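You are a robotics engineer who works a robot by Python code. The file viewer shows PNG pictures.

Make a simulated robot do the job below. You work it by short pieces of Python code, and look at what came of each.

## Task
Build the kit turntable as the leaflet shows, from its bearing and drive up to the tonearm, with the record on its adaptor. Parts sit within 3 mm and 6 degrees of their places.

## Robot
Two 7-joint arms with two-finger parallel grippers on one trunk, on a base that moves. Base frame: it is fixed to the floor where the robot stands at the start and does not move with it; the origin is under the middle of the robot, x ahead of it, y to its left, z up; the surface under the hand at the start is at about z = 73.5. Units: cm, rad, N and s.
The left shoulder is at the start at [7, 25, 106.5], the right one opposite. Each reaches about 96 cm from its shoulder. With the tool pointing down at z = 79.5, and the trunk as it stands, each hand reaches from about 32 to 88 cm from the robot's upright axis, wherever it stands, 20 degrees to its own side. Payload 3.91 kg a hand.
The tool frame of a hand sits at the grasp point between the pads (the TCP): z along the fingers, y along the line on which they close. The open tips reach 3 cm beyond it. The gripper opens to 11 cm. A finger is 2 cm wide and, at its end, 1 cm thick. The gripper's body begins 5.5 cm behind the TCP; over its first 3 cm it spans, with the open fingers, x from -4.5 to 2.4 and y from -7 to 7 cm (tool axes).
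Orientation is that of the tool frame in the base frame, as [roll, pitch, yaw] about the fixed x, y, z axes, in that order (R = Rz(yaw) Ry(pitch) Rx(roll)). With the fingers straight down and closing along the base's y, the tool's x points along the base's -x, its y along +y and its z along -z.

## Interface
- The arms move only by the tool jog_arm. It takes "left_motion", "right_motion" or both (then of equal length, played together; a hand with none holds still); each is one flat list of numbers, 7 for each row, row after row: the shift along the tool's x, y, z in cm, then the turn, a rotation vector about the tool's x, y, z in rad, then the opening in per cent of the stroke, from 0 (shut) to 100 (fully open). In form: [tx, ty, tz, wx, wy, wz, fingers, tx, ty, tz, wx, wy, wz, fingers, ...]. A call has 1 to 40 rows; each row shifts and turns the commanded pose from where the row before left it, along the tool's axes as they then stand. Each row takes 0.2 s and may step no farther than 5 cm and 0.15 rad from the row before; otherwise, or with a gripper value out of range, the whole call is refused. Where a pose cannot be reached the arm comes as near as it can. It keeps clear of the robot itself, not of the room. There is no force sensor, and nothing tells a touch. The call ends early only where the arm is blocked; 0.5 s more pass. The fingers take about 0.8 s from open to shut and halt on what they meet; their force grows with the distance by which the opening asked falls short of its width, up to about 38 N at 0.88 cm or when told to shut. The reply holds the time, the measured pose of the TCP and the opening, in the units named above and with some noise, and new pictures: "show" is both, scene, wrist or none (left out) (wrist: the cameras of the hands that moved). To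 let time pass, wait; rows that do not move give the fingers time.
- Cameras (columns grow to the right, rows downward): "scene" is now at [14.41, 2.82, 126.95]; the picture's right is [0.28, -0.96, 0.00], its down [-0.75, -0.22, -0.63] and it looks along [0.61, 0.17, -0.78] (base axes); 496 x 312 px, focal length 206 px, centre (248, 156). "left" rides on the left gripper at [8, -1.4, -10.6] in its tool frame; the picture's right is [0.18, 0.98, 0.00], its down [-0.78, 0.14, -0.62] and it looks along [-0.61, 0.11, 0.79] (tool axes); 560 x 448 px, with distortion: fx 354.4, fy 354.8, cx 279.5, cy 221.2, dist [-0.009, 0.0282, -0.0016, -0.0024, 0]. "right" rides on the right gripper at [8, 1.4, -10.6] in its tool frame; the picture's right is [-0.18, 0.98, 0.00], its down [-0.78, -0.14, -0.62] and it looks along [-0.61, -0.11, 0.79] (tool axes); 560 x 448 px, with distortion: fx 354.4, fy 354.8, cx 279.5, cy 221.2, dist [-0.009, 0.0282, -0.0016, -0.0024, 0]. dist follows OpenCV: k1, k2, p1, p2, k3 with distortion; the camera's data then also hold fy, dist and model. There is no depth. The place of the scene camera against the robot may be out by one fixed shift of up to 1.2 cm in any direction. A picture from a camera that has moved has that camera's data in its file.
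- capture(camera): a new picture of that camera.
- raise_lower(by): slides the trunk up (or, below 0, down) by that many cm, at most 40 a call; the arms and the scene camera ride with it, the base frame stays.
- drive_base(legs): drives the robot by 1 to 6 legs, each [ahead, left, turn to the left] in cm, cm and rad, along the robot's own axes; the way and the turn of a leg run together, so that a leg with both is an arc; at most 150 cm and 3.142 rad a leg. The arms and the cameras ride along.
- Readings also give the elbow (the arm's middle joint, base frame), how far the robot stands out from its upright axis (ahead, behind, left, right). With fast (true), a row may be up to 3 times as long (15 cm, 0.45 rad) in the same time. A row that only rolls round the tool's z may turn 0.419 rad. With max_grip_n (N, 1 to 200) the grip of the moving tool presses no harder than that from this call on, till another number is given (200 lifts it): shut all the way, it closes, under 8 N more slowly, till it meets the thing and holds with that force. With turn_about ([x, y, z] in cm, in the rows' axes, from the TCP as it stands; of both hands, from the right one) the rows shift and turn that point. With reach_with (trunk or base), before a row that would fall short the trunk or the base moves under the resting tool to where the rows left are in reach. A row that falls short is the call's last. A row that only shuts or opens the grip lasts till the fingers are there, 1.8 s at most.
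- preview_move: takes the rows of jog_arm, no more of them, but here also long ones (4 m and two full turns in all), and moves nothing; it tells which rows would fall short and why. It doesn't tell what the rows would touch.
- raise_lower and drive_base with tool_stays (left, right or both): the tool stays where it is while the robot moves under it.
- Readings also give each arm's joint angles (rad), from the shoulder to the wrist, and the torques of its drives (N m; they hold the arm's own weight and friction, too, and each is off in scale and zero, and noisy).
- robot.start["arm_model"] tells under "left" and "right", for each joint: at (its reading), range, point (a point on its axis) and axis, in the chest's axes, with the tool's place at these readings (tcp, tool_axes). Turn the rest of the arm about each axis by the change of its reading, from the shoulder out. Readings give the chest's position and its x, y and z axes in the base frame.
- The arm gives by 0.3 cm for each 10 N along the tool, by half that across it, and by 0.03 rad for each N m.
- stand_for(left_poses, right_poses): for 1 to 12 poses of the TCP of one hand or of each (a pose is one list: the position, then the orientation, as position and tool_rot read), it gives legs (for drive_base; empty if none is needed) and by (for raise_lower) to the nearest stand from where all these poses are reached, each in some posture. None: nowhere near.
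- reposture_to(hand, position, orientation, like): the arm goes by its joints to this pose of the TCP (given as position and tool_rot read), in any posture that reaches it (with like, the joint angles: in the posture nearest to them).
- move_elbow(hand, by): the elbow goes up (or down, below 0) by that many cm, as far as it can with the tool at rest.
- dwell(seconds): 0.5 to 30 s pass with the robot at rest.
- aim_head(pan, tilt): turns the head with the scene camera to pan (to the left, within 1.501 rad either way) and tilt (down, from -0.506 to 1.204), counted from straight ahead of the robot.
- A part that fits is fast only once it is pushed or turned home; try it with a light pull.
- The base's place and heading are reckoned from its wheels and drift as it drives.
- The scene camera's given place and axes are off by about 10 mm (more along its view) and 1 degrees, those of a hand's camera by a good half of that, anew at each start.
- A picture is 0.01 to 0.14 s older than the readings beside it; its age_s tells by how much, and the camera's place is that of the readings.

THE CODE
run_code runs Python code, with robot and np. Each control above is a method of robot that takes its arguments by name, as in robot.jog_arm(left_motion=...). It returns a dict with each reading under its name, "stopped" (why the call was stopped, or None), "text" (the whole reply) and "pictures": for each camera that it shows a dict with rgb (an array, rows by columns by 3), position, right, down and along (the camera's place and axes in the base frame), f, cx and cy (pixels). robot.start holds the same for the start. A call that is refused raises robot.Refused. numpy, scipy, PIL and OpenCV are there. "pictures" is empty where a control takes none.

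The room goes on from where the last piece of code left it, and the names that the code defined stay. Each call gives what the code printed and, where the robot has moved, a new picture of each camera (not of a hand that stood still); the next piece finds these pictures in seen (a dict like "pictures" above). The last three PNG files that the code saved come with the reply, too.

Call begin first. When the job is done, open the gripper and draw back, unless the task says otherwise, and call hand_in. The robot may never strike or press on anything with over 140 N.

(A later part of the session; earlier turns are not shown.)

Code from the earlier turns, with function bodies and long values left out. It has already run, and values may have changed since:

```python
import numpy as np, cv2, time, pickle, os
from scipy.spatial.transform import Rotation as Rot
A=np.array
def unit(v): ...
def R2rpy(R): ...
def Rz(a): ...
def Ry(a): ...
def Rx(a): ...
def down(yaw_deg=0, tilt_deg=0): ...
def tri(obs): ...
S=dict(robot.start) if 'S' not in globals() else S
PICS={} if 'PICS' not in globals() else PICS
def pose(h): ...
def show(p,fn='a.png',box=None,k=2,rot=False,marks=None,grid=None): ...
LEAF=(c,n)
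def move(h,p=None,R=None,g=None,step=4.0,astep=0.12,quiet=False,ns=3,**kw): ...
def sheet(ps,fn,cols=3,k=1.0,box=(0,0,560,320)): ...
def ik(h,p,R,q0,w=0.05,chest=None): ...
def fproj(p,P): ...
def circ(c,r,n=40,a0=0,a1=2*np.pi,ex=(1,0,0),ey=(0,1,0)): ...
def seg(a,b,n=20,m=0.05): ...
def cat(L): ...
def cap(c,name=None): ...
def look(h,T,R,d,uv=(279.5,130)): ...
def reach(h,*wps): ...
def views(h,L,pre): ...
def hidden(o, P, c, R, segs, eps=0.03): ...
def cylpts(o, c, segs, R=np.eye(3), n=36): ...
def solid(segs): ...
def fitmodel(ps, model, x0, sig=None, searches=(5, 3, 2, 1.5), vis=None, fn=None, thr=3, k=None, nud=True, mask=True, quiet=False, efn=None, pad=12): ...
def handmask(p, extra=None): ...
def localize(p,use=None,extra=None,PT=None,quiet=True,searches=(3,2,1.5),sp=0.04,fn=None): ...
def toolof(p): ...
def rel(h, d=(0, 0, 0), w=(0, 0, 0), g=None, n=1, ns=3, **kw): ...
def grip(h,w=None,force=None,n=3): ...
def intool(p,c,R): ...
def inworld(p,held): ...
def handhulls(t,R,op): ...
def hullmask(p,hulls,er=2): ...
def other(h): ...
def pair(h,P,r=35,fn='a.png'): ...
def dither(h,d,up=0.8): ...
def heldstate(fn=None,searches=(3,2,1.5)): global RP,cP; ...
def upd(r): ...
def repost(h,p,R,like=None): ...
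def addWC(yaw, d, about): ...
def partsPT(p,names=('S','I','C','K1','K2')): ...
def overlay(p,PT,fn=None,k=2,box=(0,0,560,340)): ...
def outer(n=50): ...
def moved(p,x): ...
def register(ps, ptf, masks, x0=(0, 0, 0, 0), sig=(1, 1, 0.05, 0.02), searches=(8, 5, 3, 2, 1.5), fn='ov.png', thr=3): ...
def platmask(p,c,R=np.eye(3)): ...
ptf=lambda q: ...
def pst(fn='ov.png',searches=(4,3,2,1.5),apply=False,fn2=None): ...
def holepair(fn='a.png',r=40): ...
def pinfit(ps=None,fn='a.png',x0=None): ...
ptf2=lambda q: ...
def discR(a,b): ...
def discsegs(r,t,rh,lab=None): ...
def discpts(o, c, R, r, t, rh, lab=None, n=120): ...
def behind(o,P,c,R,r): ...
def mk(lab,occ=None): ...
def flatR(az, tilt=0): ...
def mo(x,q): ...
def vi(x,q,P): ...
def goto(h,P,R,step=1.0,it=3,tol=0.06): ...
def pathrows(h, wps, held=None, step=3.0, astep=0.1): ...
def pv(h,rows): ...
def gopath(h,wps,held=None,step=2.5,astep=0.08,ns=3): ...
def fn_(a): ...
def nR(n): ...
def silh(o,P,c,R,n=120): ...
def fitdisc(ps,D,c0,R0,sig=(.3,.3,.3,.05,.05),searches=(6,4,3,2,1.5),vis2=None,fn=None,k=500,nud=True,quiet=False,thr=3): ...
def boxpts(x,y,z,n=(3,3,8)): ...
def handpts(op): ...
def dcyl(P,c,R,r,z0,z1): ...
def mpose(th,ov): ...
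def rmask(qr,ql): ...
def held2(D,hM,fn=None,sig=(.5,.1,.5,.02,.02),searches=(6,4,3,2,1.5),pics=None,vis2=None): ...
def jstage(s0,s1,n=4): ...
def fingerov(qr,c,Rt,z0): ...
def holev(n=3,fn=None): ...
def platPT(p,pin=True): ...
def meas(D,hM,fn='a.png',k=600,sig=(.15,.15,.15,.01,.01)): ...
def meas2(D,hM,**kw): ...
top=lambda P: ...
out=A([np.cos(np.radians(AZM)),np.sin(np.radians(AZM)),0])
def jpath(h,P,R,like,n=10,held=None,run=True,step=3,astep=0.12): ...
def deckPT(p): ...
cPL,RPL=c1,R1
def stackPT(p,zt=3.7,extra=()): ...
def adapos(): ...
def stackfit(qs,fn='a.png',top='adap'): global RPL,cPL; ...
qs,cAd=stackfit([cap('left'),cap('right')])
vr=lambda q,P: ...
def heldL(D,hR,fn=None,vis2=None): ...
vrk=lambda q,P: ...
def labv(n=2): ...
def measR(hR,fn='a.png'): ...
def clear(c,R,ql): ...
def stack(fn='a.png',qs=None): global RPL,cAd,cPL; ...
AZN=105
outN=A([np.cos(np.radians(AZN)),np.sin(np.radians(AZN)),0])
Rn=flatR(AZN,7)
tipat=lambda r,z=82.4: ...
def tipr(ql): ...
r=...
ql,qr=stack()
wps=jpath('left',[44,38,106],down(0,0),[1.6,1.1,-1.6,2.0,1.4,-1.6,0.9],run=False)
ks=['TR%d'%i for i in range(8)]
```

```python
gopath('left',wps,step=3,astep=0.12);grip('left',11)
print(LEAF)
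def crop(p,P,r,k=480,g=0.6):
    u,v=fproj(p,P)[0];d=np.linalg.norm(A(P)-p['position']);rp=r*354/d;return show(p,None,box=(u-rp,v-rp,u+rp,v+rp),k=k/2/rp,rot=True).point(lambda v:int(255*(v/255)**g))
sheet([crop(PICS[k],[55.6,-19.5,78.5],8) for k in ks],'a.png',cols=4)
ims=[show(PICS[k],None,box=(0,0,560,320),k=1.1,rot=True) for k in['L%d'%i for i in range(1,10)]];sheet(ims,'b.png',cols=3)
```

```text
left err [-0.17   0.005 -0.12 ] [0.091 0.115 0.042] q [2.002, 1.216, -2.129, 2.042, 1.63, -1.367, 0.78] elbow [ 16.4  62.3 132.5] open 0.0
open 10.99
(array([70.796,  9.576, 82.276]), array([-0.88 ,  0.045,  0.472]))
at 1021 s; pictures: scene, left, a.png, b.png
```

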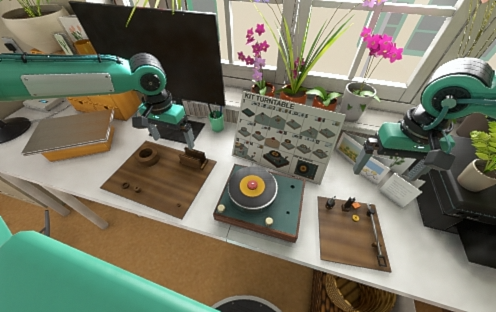

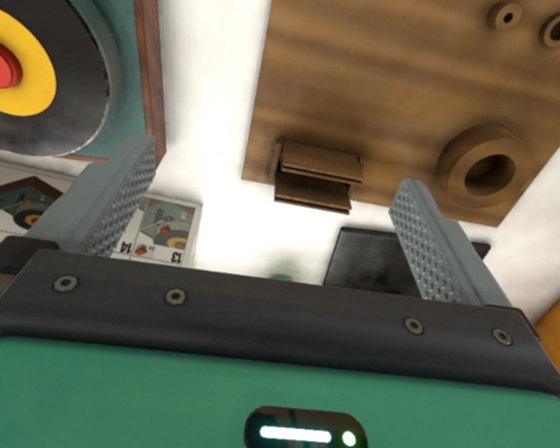

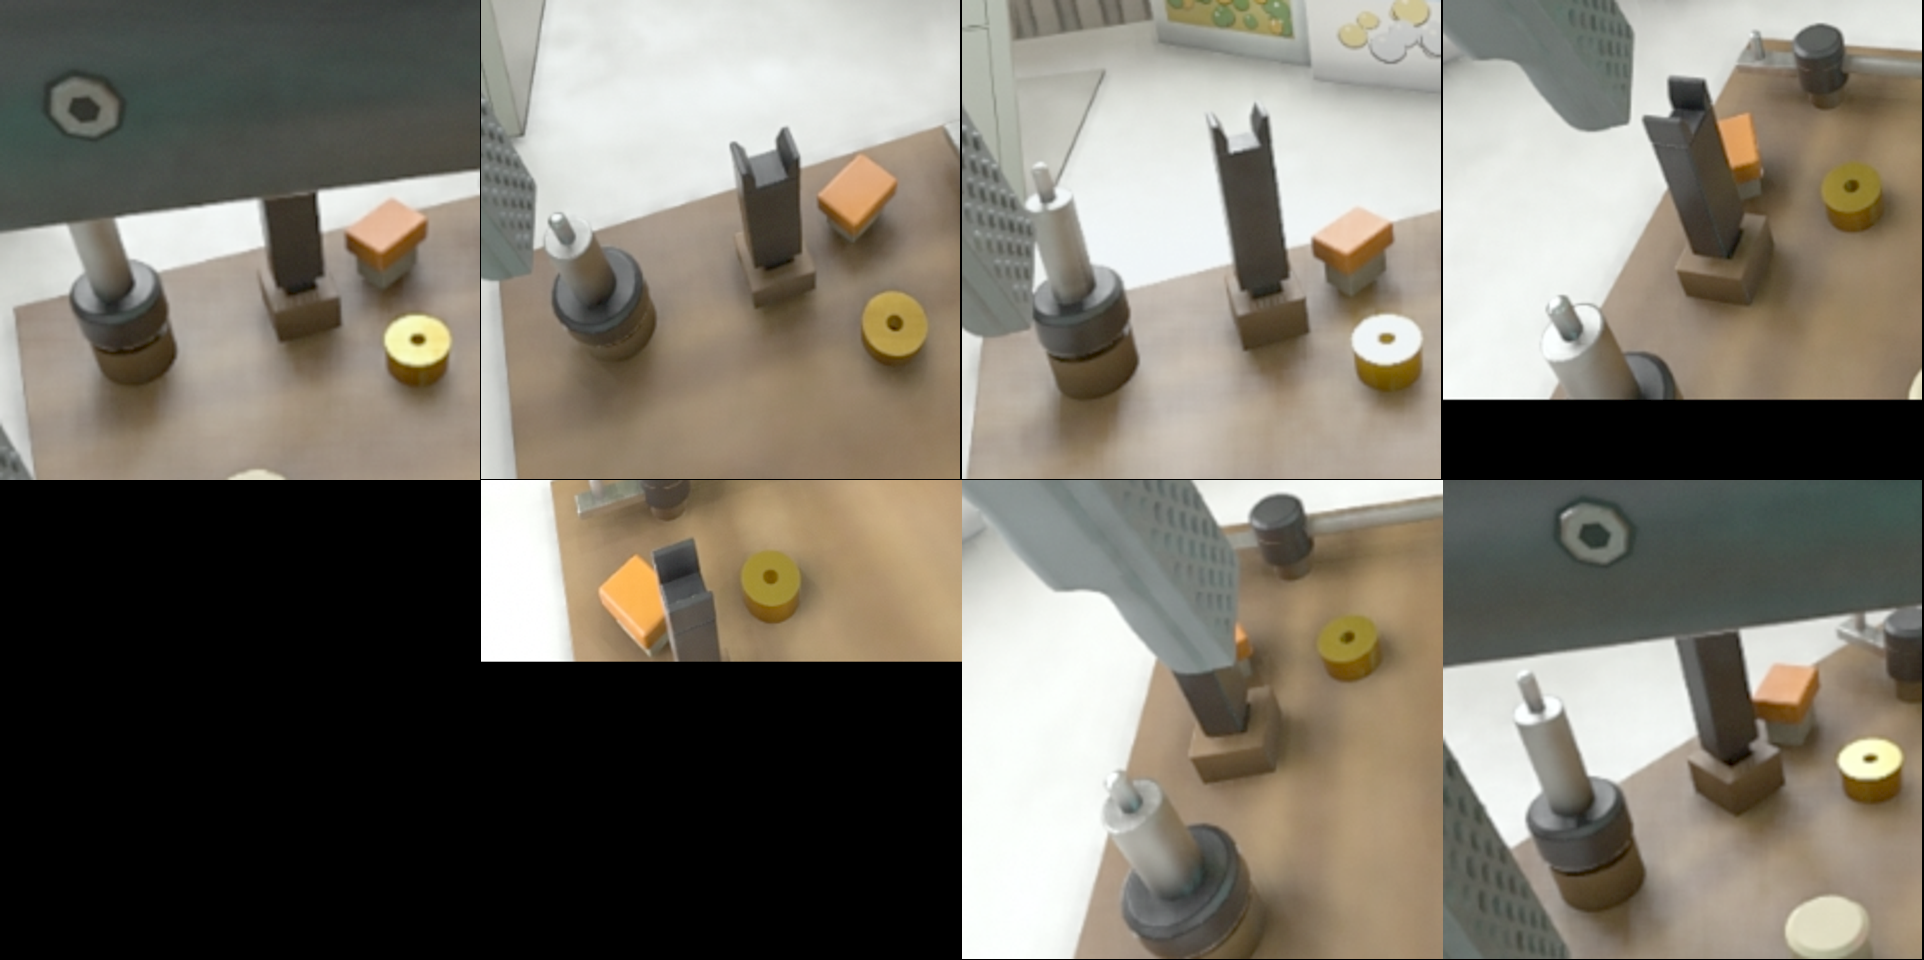

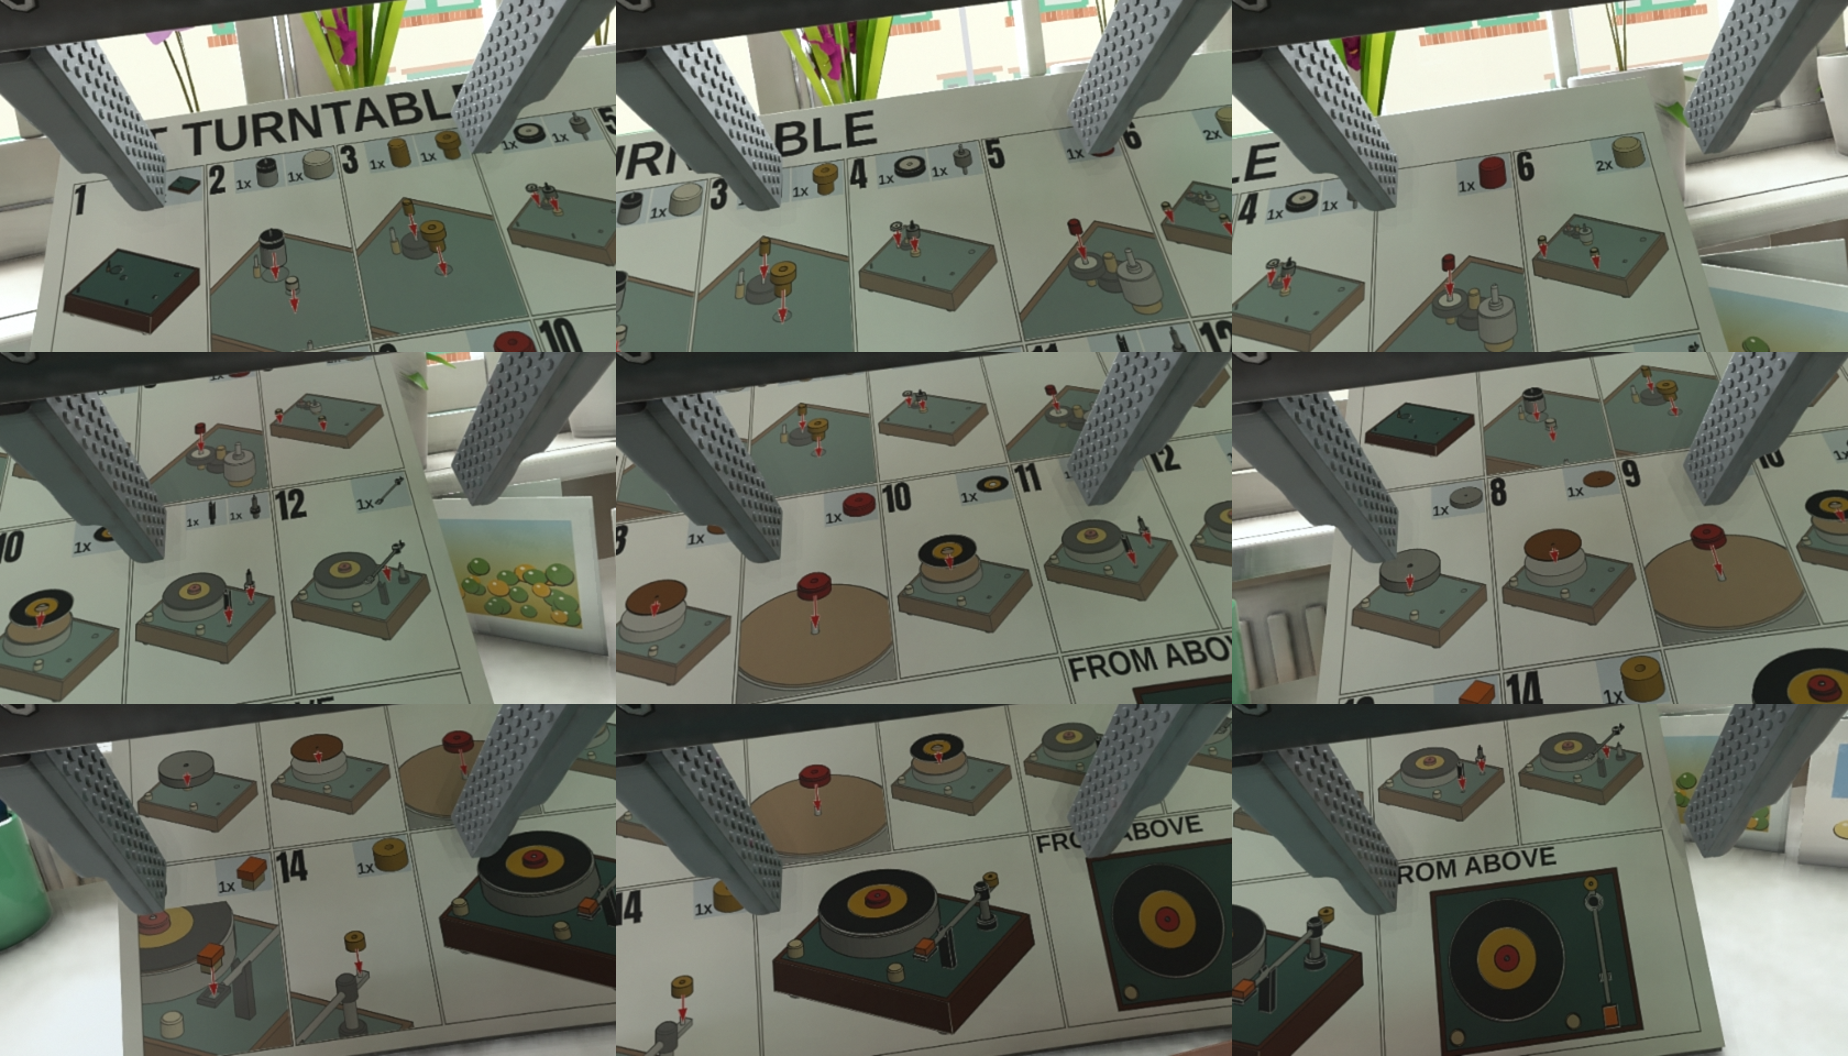

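```python
move('left',[42,40,122],down(0,0),quiet=True);move('right',[46,-20,118],down(0,10),quiet=True)
upd(robot.raise_lower(by=-20.0));print(S['chest position'])
upd(robot.move_elbow(hand='right',by=-6));upd(robot.move_elbow(hand='left',by=-4));upd(robot.dwell(seconds=1));print(S['right_joint angles'],S['left_joint angles'])
Tg=A([55.5,-18.3,78.6]);L=[(y,t,look('right',Tg,down(y,t),d,uv=(280,140))) for y,t,d in((0,30,24),(40,25,24),(10,-10,24),(-45,25,25),(-90,15,25))]
for l in L:
    H=l[2]+handpts(11)@down(l[0],l[1]).T;print(l[0],l[1],l[2],'low',H[:,2].min().round(1))
```

```text
[ -4.857   0.219 107.6  ]
[1.979, 0.86, -1.773, 2.103, -1.454, 1.475, -1.923] [1.944, 1.295, -1.607, 2.021, 1.808, -1.812, 0.754]
0 30 [ 47.068 -18.029  87.758] low 84.7
40 25 [ 49.502 -22.979  88.458] low 85.3
10 -10 [ 54.889 -18.133  91.035] low 87.9
-45 25 [ 49.83  -12.142  89.102] low 86.0
-90 15 [ 55.845 -11.887  90.395] low 87.2
at 1030 s; pictures: scene, right, left
```

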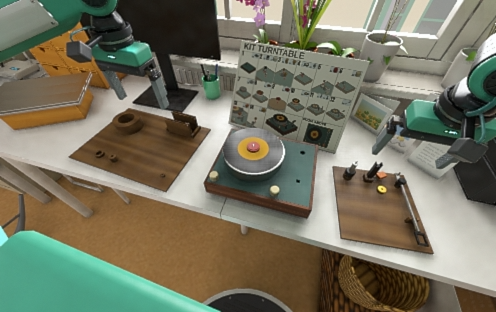

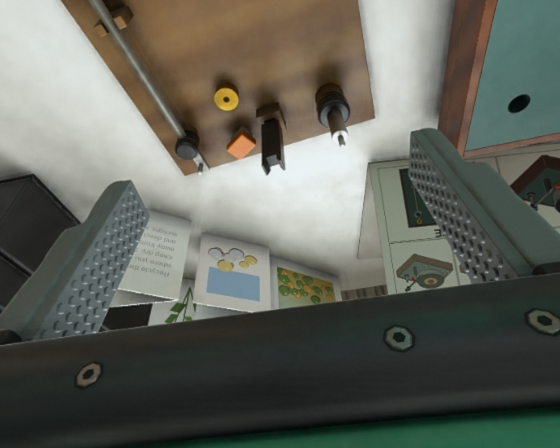

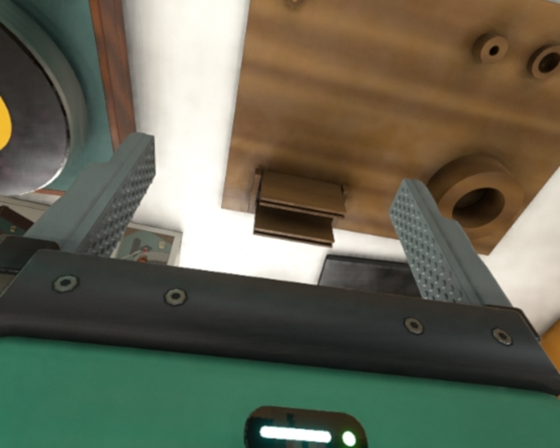

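```python
qs=views('right',L,'PR')
sheet([crop(q,[55.6,-19.5,78.5],7.5,k=640) for q in qs],'a.png',cols=3)
```

```text
PR0 0 30 [ 47.068 -18.029  87.758] [ 29.6 -53.1 113. ] [1.794, 0.827, -1.927, 2.269, -2.121, 1.293, -1.58]
PR1 40 25 [ 49.502 -22.979  88.458] [ 22.4 -58.9 112.9] [1.857, 1.052, -1.953, 2.117, -1.689, 0.97, -2.742]
PR2 10 -10 [ 54.889 -18.133  91.035] [ 34.8 -45.7 116.8] [1.88, 0.592, -1.95, 1.606, -1.194, 1.494, -2.396]
PR3 -45 25 [ 49.83  -12.142  89.102] [ 35.9 -38.9 123.4] [2.04, 0.396, -2.136, 1.979, -1.653, 1.353, -0.838]
PR4 -90 15 [ 55.845 -11.887  90.395] [ 37.4 -37.4 120.6] [1.965, 0.354, -2.079, 1.599, -1.312, 1.456, -0.463]
at 1040 s; pictures: scene, right, a.png
```

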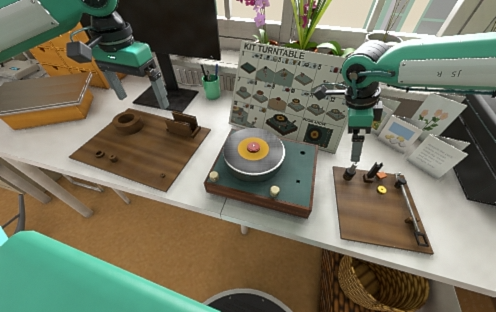

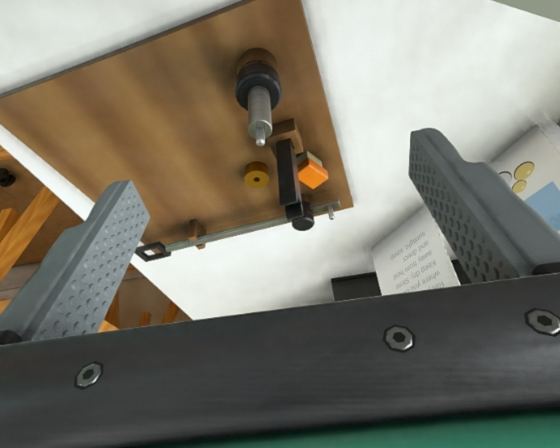

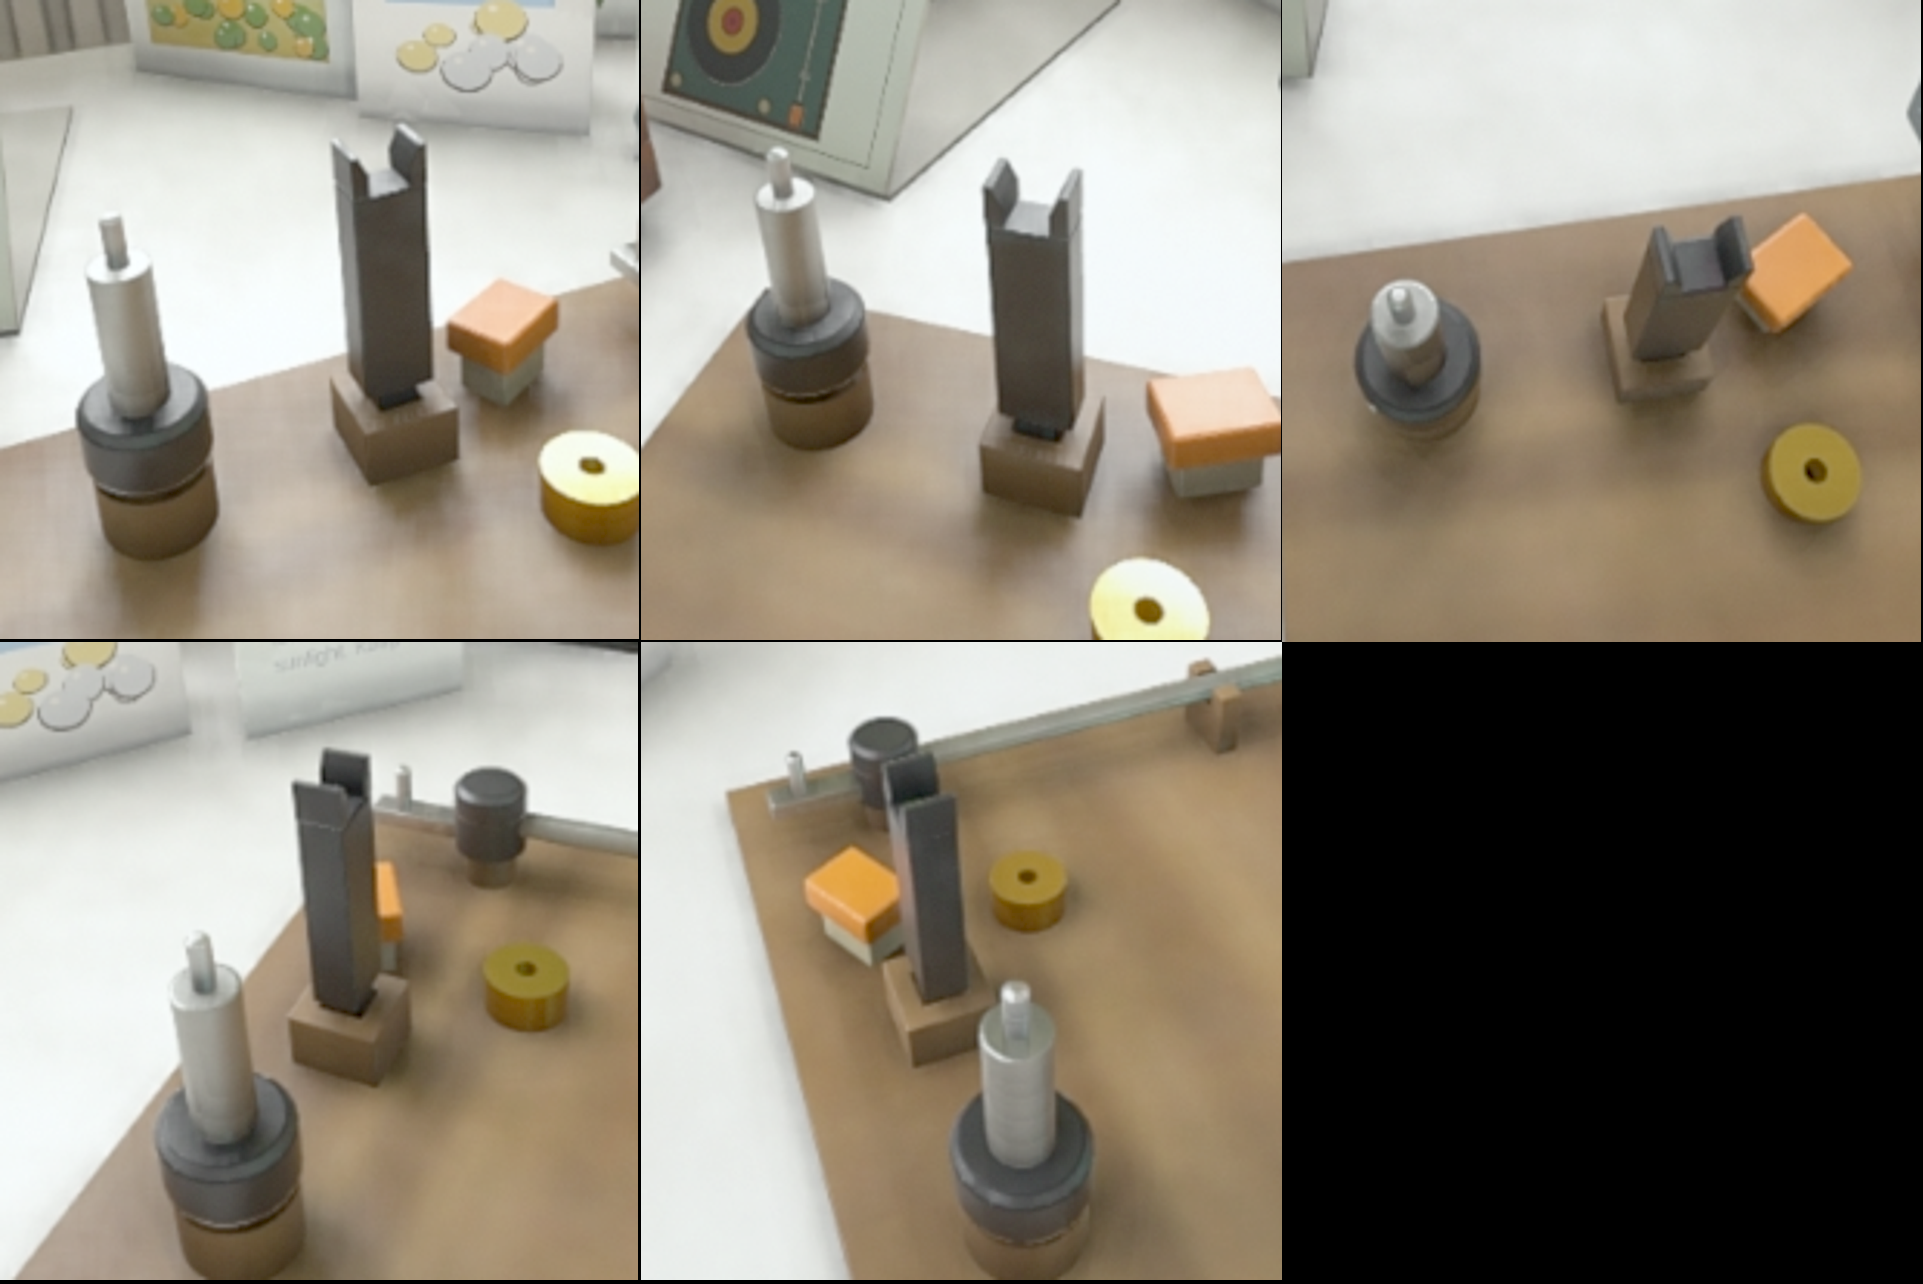

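```python
src='''
def crop(p,P,r,k=480,g=0.6):
    u,v=fproj(p,P)[0];d=np.linalg.norm(A(P)-p['position']);rp=r*354/d;return show(p,None,box=(u-rp,v-rp,u+rp,v+rp),k=k/2/rp,rot=True).point(lambda v:int(255*(v/255)**g))
def uncrop(p,P,r,k,ab):
    u,v=fproj(p,P)[0];d=np.linalg.norm(A(P)-p['position']);rp=r*354/d;box=[int(round(b)) for b in(u-rp,v-rp,u+rp,v+rp)];kk=k/2/rp
    return (box[2]-(ab[0]+.5)/kk-.5,box[3]-(ab[1]+.5)/kk-.5)
def boxedges(b,fl='tbs',n=8):
    x0,x1,y0,y1,z0,z1=b;Q=[(x0,y0),(x1,y0),(x1,y1),(x0,y1)];L=[]
    for i in range(4):
        a,c=Q[i],Q[(i+1)%4]
        if 't' in fl: L.append(seg([*a,z1],[*c,z1],n,0.18))
        if 'b' in fl: L.append(seg([*a,z0],[*c,z0],n,0.18))
        if 's' in fl: L.append(seg([*a,z0],[*a,z1],n*(2 if 'L' in fl else 1),0.1))
    return cat(L)
def hidbox(o,P,c,R,boxes,eps=0.03):
    o=(A(o)-c)@R;P=(P-c)@R;d=P-o;hid=np.zeros(len(P),bool)
    for b in boxes:
        lo=A(b[0:6:2])+eps;hi=A(b[1:6:2])-eps
        if (hi<=lo).any(): continue
        t0=(lo-o)/(d+1e-12);t1=(hi-o)/(d+1e-12);hid|=np.minimum(np.maximum(t0,t1).min(1),1)>np.minimum(t0,t1).max(1)
    return hid
def shape(o,c,R,M,n=36):
    # M: dict with 'box':[(b,flags)], 'cyl':[(offset xy,segs)], 'lines':[(a,b,n)]
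    L=[boxedges(b,fl) for b,fl in M.get('box',[]) if set(fl)&set('tbs')]+[seg(a,b,k,0.1) for a,b,k in M.get('lines',[])];ol=(A(o)-c)@R
    L+=[cylpts(ol,A([xy[0],xy[1],0.]),sg,n=n) for xy,sg in M.get('cyl',[])]
    for a,b,r,k in M.get('tube',[]):
        a=A(a,float);b=A(b,float);t=unit(b-a);w=ol-a;w=w-t*(w@t);D=np.linalg.norm(w);w/=D;s=np.cross(t,w);al=np.arccos(r/D)
        L+=[seg(a+r*(np.cos(al)*w+g*np.sin(al)*s),b+r*(np.cos(al)*w+g*np.sin(al)*s),k,0.03) for g in(-1,1)]
    P,T=cat(L);return c+P@R.T,T@R.T
def shid(o,P,c,R,M):
    h=hidbox(o,P,c,R,[b for b,fl in M.get('box',[]) if 'x' not in fl])
    for xy,sg in M.get('cyl',[]): h|=hidden(o,P,c+R@[xy[0],xy[1],0],R,solid(sg))
    for a,b,r,k in M.get('tube',[]):
        a=A(a,float);b=A(b,float);h|=hidden(o,P,c+R@a,R@nR(b-a),[(r,0,np.linalg.norm(b-a))])
    return h
def fitshape(ps,Mf,c0,R0,d0=(),sig=(.3,.3,.3,.02,.02,.05),dsig=(),searches=(5,3,2,1.5),vis2=None,fn=None,k=380,nud=True,quiet=False,thr=3):
    c0=A(c0,float);RR=lambda x:Rot.from_rotvec(x[3:6]).as_matrix()@R0;MM=(lambda x:Mf(x[6:])) if callable(Mf) else (lambda x:Mf)
    for q in ps:
        if 'mask' not in q: q['mask']=handmask(q)
    def vi(x,q,P):
        v=~shid(q['position'],P,c0+x[:3],RR(x),MM(x));return v if vis2 is None else v&vis2(q,P)
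    x,im=fitmodel(ps,lambda x,q:shape(q['position'],c0+x[:3],RR(x),MM(x)),np.r_[np.zeros(6),d0],np.r_[sig,dsig],searches,vi,fn,k=k,nud=nud,quiet=quiet,thr=thr)
    R=RR(x)
    if not quiet: print('at',c0+x[:3],'rpy',np.degrees(R2rpy(R)))
    return c0+x[:3],R,x[6:]
'''
open('lib20.py','w').write(src);exec(src)
U=lambda i,ab:(qs[i],uncrop(qs[i],[55.6,-19.5,78.5],7.5,640,ab))
for n,ob in(('FLB',[(366,396),(356,415),(355,360)]),('FRB',[(432,378),(426,428),(411,352)]),('FLT',[(354,163),(345,187),(379,263)]),('FRT',[(424,146),(430,197),(468,250)]),('BLT',[(334,141),(361,160),(375,229)]),('floorF',[(392,196),(387,234),(420,285)]),('holdFL',[(365,436),(341,445),(335,378)])):
    print(n,*tri([U(i,ab) for i,ab in enumerate(ob)]))
postM=lambda d:{'cyl':[((0,0),[(d[0],0,d[1],'bs'),(d[2],0,d[3],'t'),(d[4],d[3],d[5],'ts'),(d[6],d[5],d[7],'s'),(d[6]-.08,d[5],d[7]+.08,'t')])]}
cPo,RPo,dPo=fitshape(qs,postM,[55.1,-15.32,76.3],np.eye(3),[1.43,1.1,1.25,1.3,0.68,4.78,0.22,5.75],(.3,.3,.3,.02,.02,.001),[.1,.3,.1,.3,.1,.3,.05,.3],searches=(7,5,3,2,1.5),fn='a.png')
```

```text
FLB [ 55.204 -20.52   76.392] [0.088 0.036 0.059]
FRB [ 55.436 -22.067  76.417] [0.039 0.084 0.117]
FLT [ 55.592 -20.475  82.33 ] [0.12  0.053 0.081]
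FRT [ 55.888 -22.193  82.347] [0.069 0.052 0.025]
BLT [ 56.326 -20.368  82.521] [0.032 0.059 0.049]
floorF [ 55.497 -21.36   81.443] [0.04  0.051 0.015]
holdFL [ 54.941 -20.227  75.512] [0.063 0.008 0.068]
fit [-0.011  0.032 -0.143  0.002  0.001  0.     1.468  1.096  1.292  1.507  0.682  4.886  0.23   6.004] sd [0.013 0.011 0.021 0.001 0.001 0.001 0.004 0.3   0.005 0.015 0.003 0.014 0.003 0.014] rms 0.66 n [162, 160, 165, 164, 165]
at [ 55.089 -15.288  76.157] rpy [0.094 0.048 0.   ]
at 1040 s; pictures: a.png
```

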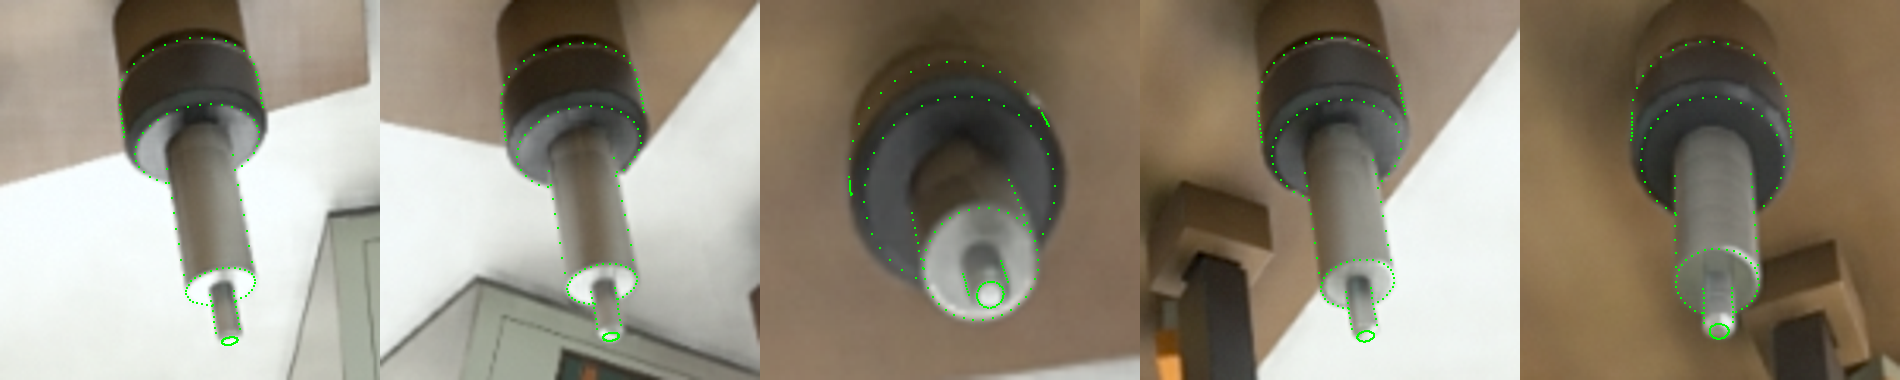

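```python
def restM(d,peg=False):
    a,b,h,H,t=d[:5];B=[((-a,a,-b,b,0,H),'sLx'),((-a,a,-b,b,0,h),'b'),((-a,a,b-t,b,h,H-.25),''),((-a,a,-b,-b+t,h,H-.25),'')]
    L=[((-a,s*b,H),(a,s*b,H),8) for s in(-1,1)]+[((s*a,-b+t,h),(s*a,b-t,h),6) for s in(-1,1)]+[((s*a,g*(b-t),h),(s*a,g*(b-t),H-.4),4) for s in(-1,1) for g in(-1,1)]
    if peg: B.append(((-d[5],d[5],-d[5],d[5],-d[6],0),'sb'))
    return {'box':B,'lines':L}
R0=Rz(np.radians(9))@Ry(np.radians(3.7))
cRs,RRs,dRs=fitshape(qs,restM,A([55.32,-21.29,76.4])+R0@[0.55,0,0],R0,[0.55,0.82,5.1,6.05,0.35],(.3,.3,.3,.03,.03,.05),[.15,.1,.2,.2,.08],searches=(5,4,3,2,1.5),fn='a.png',k=390)
```

```text
fit [ 0.155 -0.037 -0.2    0.01  -0.066 -0.009  0.556  0.881  5.346  6.352  0.392] sd [0.015 0.012 0.021 0.001 0.002 0.004 0.004 0.003 0.018 0.017 0.009] rms 0.59 n [102, 102, 103, 93, 99]
at [ 56.017 -21.241  76.164] rpy [ 0.016 -0.113  8.493]
at 1040 s; pictures: a.png
```

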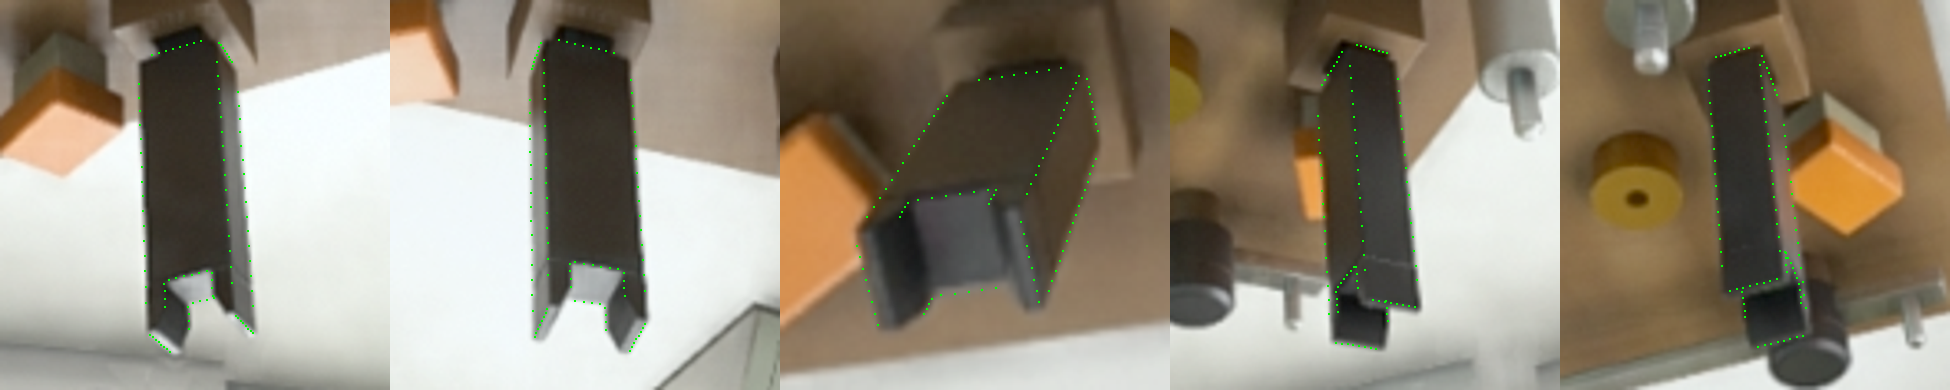

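```python
src='''
def pregraspS(h,M,c,R,Rt,tipoff,it=4,tol=0.05,fn='a.png',vis2=None,sig=(.2,.2,.03,.002,.002,.005)):
    # tipoff: wanted place of the tips' middle, in the part's frame
    for i in range(it):
        p=cap(h);t,R0=p['raw'];cc,Rc,_=fitshape([p],M,c,R,sig=sig,searches=(5,3,2,1.5),nud=False,quiet=True,fn=fn,k=500,vis2=vis2)
        d=cc+Rc@A(tipoff,float)-(t+R0@[0,0,3]);w=Rot.from_matrix(Rt@R0.T).as_rotvec();print('part',cc,'d',d,'w',np.degrees(w))
        if (np.linalg.norm(d[:2])<tol and abs(d[2])<0.1 and np.linalg.norm(w)<0.006) or i==it-1: break
        if np.linalg.norm(w)<0.004: w=w*0
        rel(h,d-np.cross(w,R0@[0,0,3]),w,n=max(1,int(np.ceil(np.linalg.norm(d)/0.8))))
    return cc,Rc,p
def cloudS(M,held,m=0.12):
    out=[boxpts((b[0]-m,b[1]+m),(b[2]-m,b[3]+m),(b[4]-m,b[5]+m),(2,2,2)) for b,fl in M.get('box',[])]
    for xy,sg in M.get('cyl',[]): out+=[np.vstack([circ([xy[0],xy[1],z],r+m,20)[0] for z in(z0-m/2,z1+m/2)]) for r,z0,z1 in solid(sg)]
    for a,b,r,k in M.get('tube',[]):
        N=nR(A(b,float)-a);out.append(np.vstack([circ(e,r+m,12,ex=N[:,0],ey=N[:,1])[0] for e in(a,b)]))
    return [held[0]+P@held[1].T for P in out]
def whereS(h,M,held,PT=None):
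    p=cap(h);p=localize(p,extra=cloudS(M,held),PT=deckPT(p) if PT is None else PT(p));return (p,)+inworld(p,held)
def hulls(p):
    t,R=toolof(p);return handhulls(t,R,p['open'])+[t+boxpts((3,11),(-4.5,4.5),(-14,-7.5),(2,2,2))@R.T]
def witnessS(h,p,M,held,PT=None):
    w=cap(other(h));t,R=toolof(p);hl=hulls(p);m=hullmask(w,hl+[t+Q@R.T for Q in cloudS(M,held)]);P,T=deckPT(w) if PT is None else PT(w)
    uv=np.clip(fproj(w,P).astype(int),0,[559,447]);v=m[uv[:,1],uv[:,0]]>0;w=localize(w,PT=(P[v],T[v]),sp=0.06);w['mask']=handmask(w)&hullmask(w,hl);return w
def fit2S(h,M,held,PT=None,d0=(),dsig=(),sig=(.15,.15,.1,.02,.02,.02),fn='a.png',k=600,zmin=0,searches=(4,3,2,1.5),vis2=None):
    M0=M(d0) if callable(M) else M;p,c,R=whereS(h,M0,held,PT);w=witnessS(h,p,M0,held,PT);p['mask']=handmask(p)
    c,R,d=fitshape([p,w],M,c,R,d0,sig,dsig,searches,vis2=vis2 or(lambda q,P:P[:,2]>zmin),fn=fn,k=k,quiet=True);new=intool(p,c,R)
    print('held',held[0],'->',new[0],'turn',np.degrees(Rot.from_matrix(new[1]@held[1].T).as_rotvec()),'world',c,np.degrees(R2rpy(R)),d);return new,d,p,w
def alignS(h,M,held,T,RT,o=(0,0,0),PT=None,it=8,tol=0.03,wtol=0.006,free_yaw=False):
    # brings the part's point o to T and its axes to RT
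    for i in range(it):
        p,c,R=whereS(h,M,held,PT);c=c+R@A(o,float);d=A(T,float)-c;w=np.cross(R[:,2],RT[:,2]) if free_yaw else Rot.from_matrix(RT@R.T).as_rotvec();print('  d',d,'w',np.degrees(w))
        if np.linalg.norm(w)<wtol: w=w*0
        if (np.linalg.norm(d[:2])<tol and abs(d[2])<0.15 and not w.any()) or i==it-1: break
        if w.any() or np.linalg.norm(d)>0.2 or i%2==0:
            if abs(d[2])<0.08: d[2]=0
            rel(h,d*(0.8 if np.linalg.norm(d)<0.15 else 1)-np.cross(w,c-toolof(p)[0]),w,n=max(1,int(np.ceil(np.linalg.norm(d)/0.6))))
        else: dither(h,d*0.6,0.6)
    return p,c,np.linalg.norm(d[:2])
def lowerS(h,M,held,T,zs,o=(0,0,0),PT=None,stop=0.14,zvis=None):
    p,c,R=whereS(h,M,held,PT);zc=c[2];tq=A(S[h+'_joint torques']);vz=lambda q,P:P[:,2]>(zvis or 0)
    def slip(p,c,R):
        p['mask']=handmask(p);return fitshape([p],M,c,R,sig=(.02,.02,.3,.002,.002,.002),searches=(3,2,1.5),nud=False,quiet=True,vis2=vz)[0][2]-c[2]
    s0=slip(p,c,R)
    for z in zs:
        upd(robot.raise_lower(by=float(z-zc)));zc=z;p,c,R=whereS(h,M,held,PT);s=slip(p,c,R)-s0
        print('  z %.2f lag %.2f'%(z,c[2]-z),'off',(c+R@A(o,float))[:2]-A(T[:2]),'slip %.2f'%s,'open',p['open'],'dtq',A(S[h+'_joint torques'])-tq)
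        if c[2]-z>stop or s>0.15: print('  CONTACT');return p,c,False
    return p,c,True
def gap(Pa,Ra,oa,Pb,Rb,ob):
    from scipy.spatial import cKDTree
    return cKDTree(Pa+handpts(oa)@Ra.T).query(Pb+handpts(ob)@Rb.T)[0].min()
'''
open('lib21.py','w').write(src);exec(src)
RRs=Rz(np.radians(8.5));MRs=restM(dRs);Rg=down(8.5,0)
gopath('right',[([54,-18,92],down(-30,5)),([cRs[0],cRs[1],88],Rg)],step=3,astep=0.12);grip('right',3.2)
cc,Rc,p=pregraspS('right',MRs,cRs,RRs,Rg,[0,0,3.1])
```

```text
right err [0.421 0.005 0.18 ] [-0.059  0.165  0.223] q [1.848, 0.705, -1.958, 1.712, -1.391, 1.339, -2.337] elbow [ 32.8 -49.5 115.1] open 11.01
open 3.23
part [ 55.891 -21.291  76.179] d [ 0.234 -0.018 -5.644] w [0.082 0.067 0.334]
part [ 55.962 -21.12   76.194] d [-0.02   0.082  0.111] w [ 0.085 -0.031 -0.035]
part [ 55.875 -21.283  76.189] d [-0.033  0.061  0.009] w [ 0.088 -0.055 -0.085]
part [ 55.95  -21.224  76.192] d [ 0.017 -0.067 -0.031] w [ 0.094 -0.069 -0.093]
at 1049 s; pictures: scene, right, a.png
```

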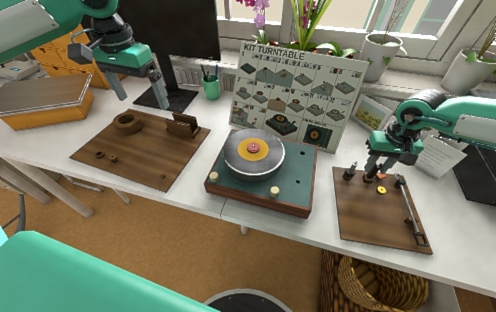

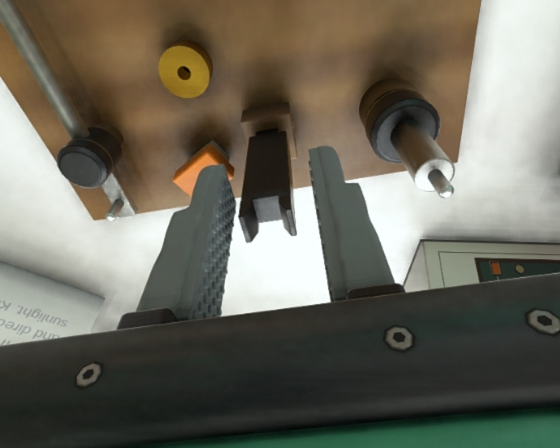

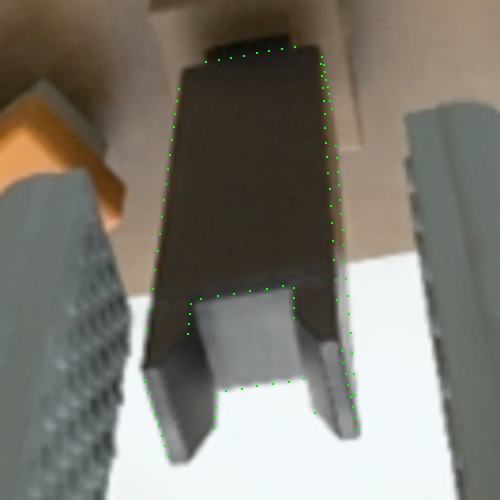

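```python
held=intool(p,cc,Rc);print(held)
grip('right',2.4);grip('right',None,16,n=6)
upd(robot.raise_lower(by=2.5));rel('right',[0,0,8.5],n=4)
MP=lambda d:restM(np.r_[dRs,d],True)
p=cap('right');c,R=inworld(p,held);c,R,d=fitshape([p],MP,c,R,[0.48,1.8],(.1,.1,.02,.005,.005,.005),[.03,.1],nud=False,fn='b.png',k=600);held=intool(p,c,R);print(held[0],p['open'])
SQ=A([44.648,-0.593,79.71]);RPl=Rz(0.044);Rb=RPl@held[1].T
gopath('right',[([50,-10,87],Rb),(SQ+[0,0,5.0],Rb)],held[0],step=2.5)
Rw=down(-60,25);Pw=look('left',SQ+[0,0,2.5],Rw,33,uv=(275,110));print(Pw,'gap',gap(Pw,Rw,11,*pose('right'),2))
```

```text
(array([-0.01 , -0.065,  6.131]), array([[-1.   , -0.001,  0.001],
       [-0.001,  1.   , -0.001],
       [-0.001, -0.001, -1.   ]]))
open 2.42
open 1.77
fit [ 0.042  0.034 -0.006 -0.003  0.002 -0.001  0.484  1.91 ] sd [0.016 0.005 0.019 0.002 0.003 0.005 0.007 0.048] rms 0.55 n [72]
at [ 56.043 -21.135  87.073] rpy [-0.196  0.04   8.539]
[-0.057 -0.037  6.137] 1.77
right err [ 0.097  0.024 -0.203] [-0.133 -0.241  0.041] q [1.873, 0.33, -1.899, 1.883, -1.361, 1.271, -1.71] elbow [ 39.2 -36.1 120.6] open 1.77
[38.808  9.167 98.721] gap 1.4091781391611937
at 1058 s; pictures: scene, right, left, b.png
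```

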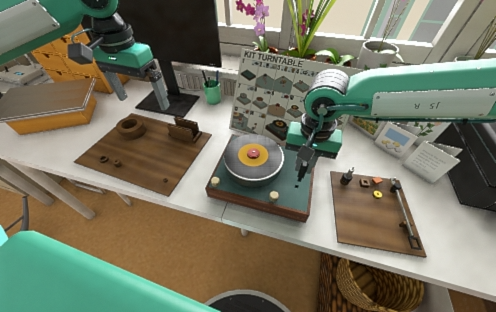

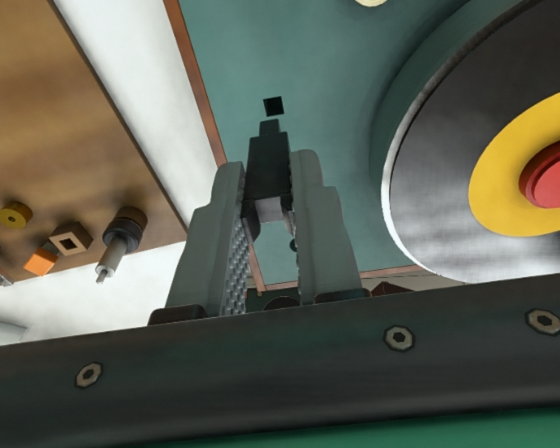

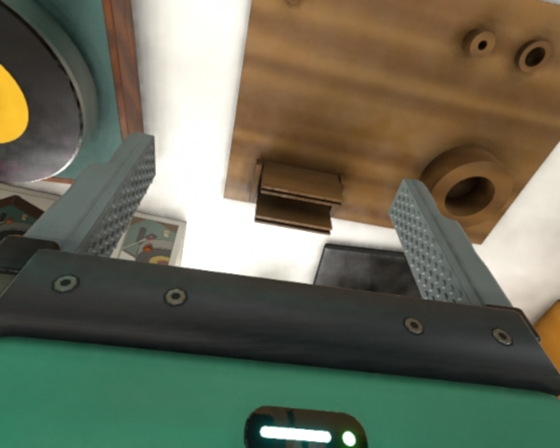

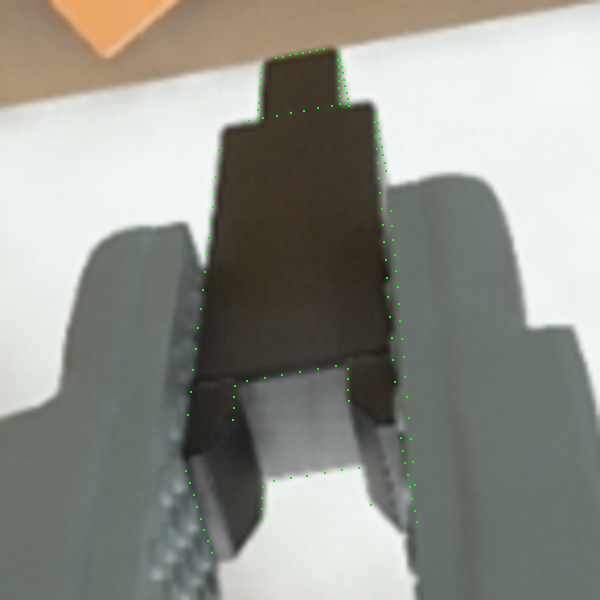

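```python
def pickw(h,T,cands,Po,Ro,oo,uv=(275,110)):
    for y,t,d in cands:
        R=down(y,t);P=look(h,T,R,d,uv);H=P+handpts(11)@R.T;q,e=ik(h,P,R,S[h+'_joint angles']);print((y,t,d),P.round(1),'gap %.1f low %.1f'%(gap(P,R,11,Po,Ro,oo),H[:,2].min()),q.round(2),'%.2f'%e)
pickw('left',SQ+[0,0,3],[(-60,35,33),(-70,35,33),(-75,40,34),(-70,30,36)],*pose('right'),2)
Rw=down(-72,36);Pw=look('left',SQ+[0,0,3],Rw,34,uv=(275,110));print(gap(Pw,Rw,11,*pose('right'),2))
if reach('left',([42,28,104],down(-40,15)),(Pw,Rw)): gopath('left',[([42,28,104],down(-40,15)),(Pw,Rw)],step=3,astep=0.1)
held,dP,p,w=fit2S('right',MP,held,d0=[0.484,1.87],dsig=[0.02,0.1]);MRp=MP(dP)
```

```text
(-60, 35, 33) [37.5 11.5 97. ] gap 4.6 low 94.0 [ 1.61  0.99 -1.51  2.44  1.39 -1.05  0.47] 0.00
(-70, 35, 33) [39.7 12.6 97. ] gap 5.8 low 94.0 [ 1.58  1.02 -1.5   2.33  1.57 -1.02  0.11] 0.00
(-75, 40, 34) [40.3 14.9 96.2] gap 7.6 low 93.3 [ 1.53  1.12 -1.5   2.3   1.69 -0.92 -0.16] 0.00
(-70, 30, 36) [ 39.2  13.5 100.1] gap 6.2 low 97.0 [ 1.66  1.   -1.45  2.31  1.68 -1.16  0.12] 0.00
6.6895882732521805
left err [ 0.127 -0.063  0.2  ] [-0.376 -0.2    0.059] q [1.616, 1.061, -1.525, 2.335, 1.63, -0.995, 0.021] elbow [ 23.   59.  110.8] open 10.99
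held [-0.057 -0.037  6.137] -> [ 0.011 -0.03   6.013] turn [-0.057 -0.04  -0.672] world [44.527 -0.73  85.107] [0.095 0.08  3.135] [0.471 1.912]
at 1062 s; pictures: scene, left, a.png
```

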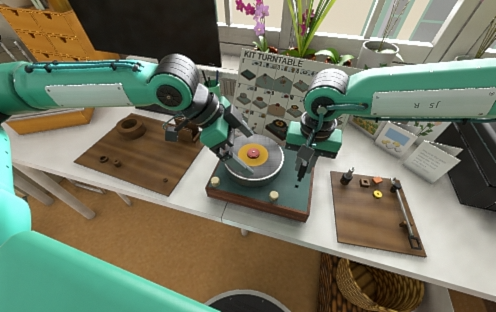

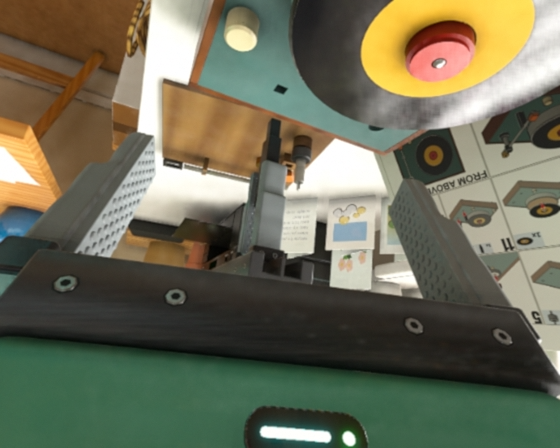

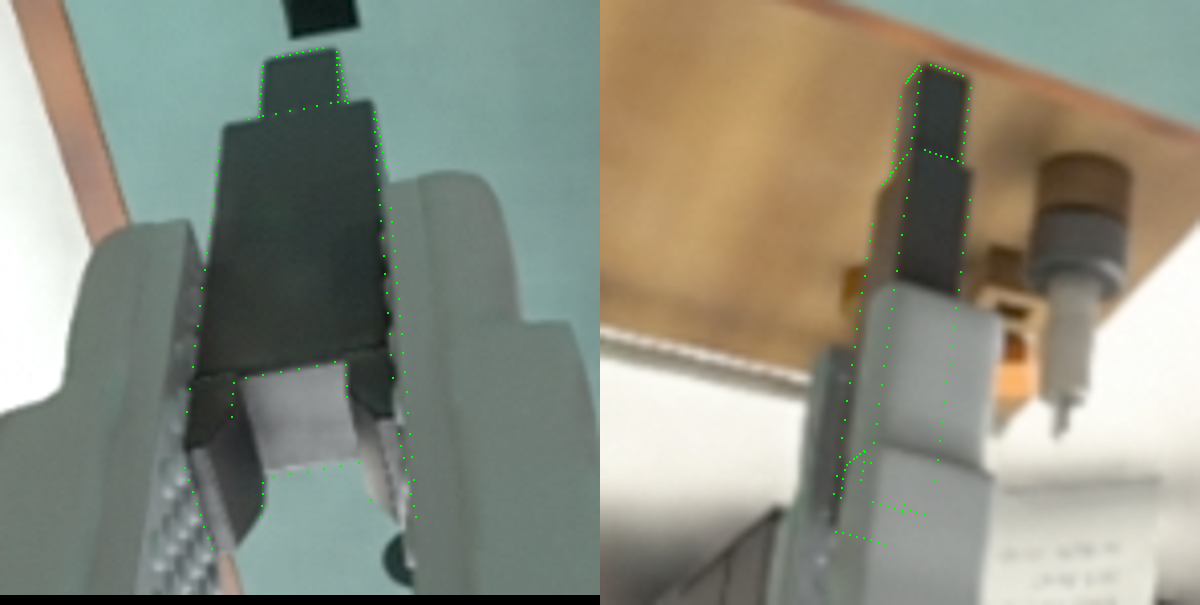

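```python
upd(robot.raise_lower(by=-2.7))
held,dP,p,w=fit2S('right',MP,held,d0=[0.478,1.88],dsig=[0.01,0.1],fn=None);MRp=MP(dP)
o=[0,0,-dP[1]]
p,c,e=alignS('right',MRp,held,SQ+[0,0,0.35],RPl,o)
held,dP,p,w=fit2S('right',MP,held,d0=dP,dsig=[0.005,0.05],sig=(.05,.05,.05,.005,.005,.01));MRp=MP(dP)
pair('right',SQ+[0,0,0.5],r=35,fn='b.png')
```

```text
held [ 0.011 -0.03   6.013] -> [ 0.016 -0.008  5.999] turn [-0.127  0.085 -0.707] world [44.471 -0.672 82.431] [0.261 0.131 3.853] [0.478 1.9  ]
  d [ 0.182  0.07  -0.473] w [-0.253 -0.146 -1.332]
  d [-0.008  0.024  0.123] w [-0.065 -0.291 -0.037]
held [ 0.016 -0.008  5.999] -> [0.068 0.036 6.023] turn [-0.393  0.523 -0.301] world [44.613 -0.576 81.813] [0.485 0.801 2.861] [0.487 2.092]
at 1064 s; pictures: scene, right, left, a.png, b.png
```

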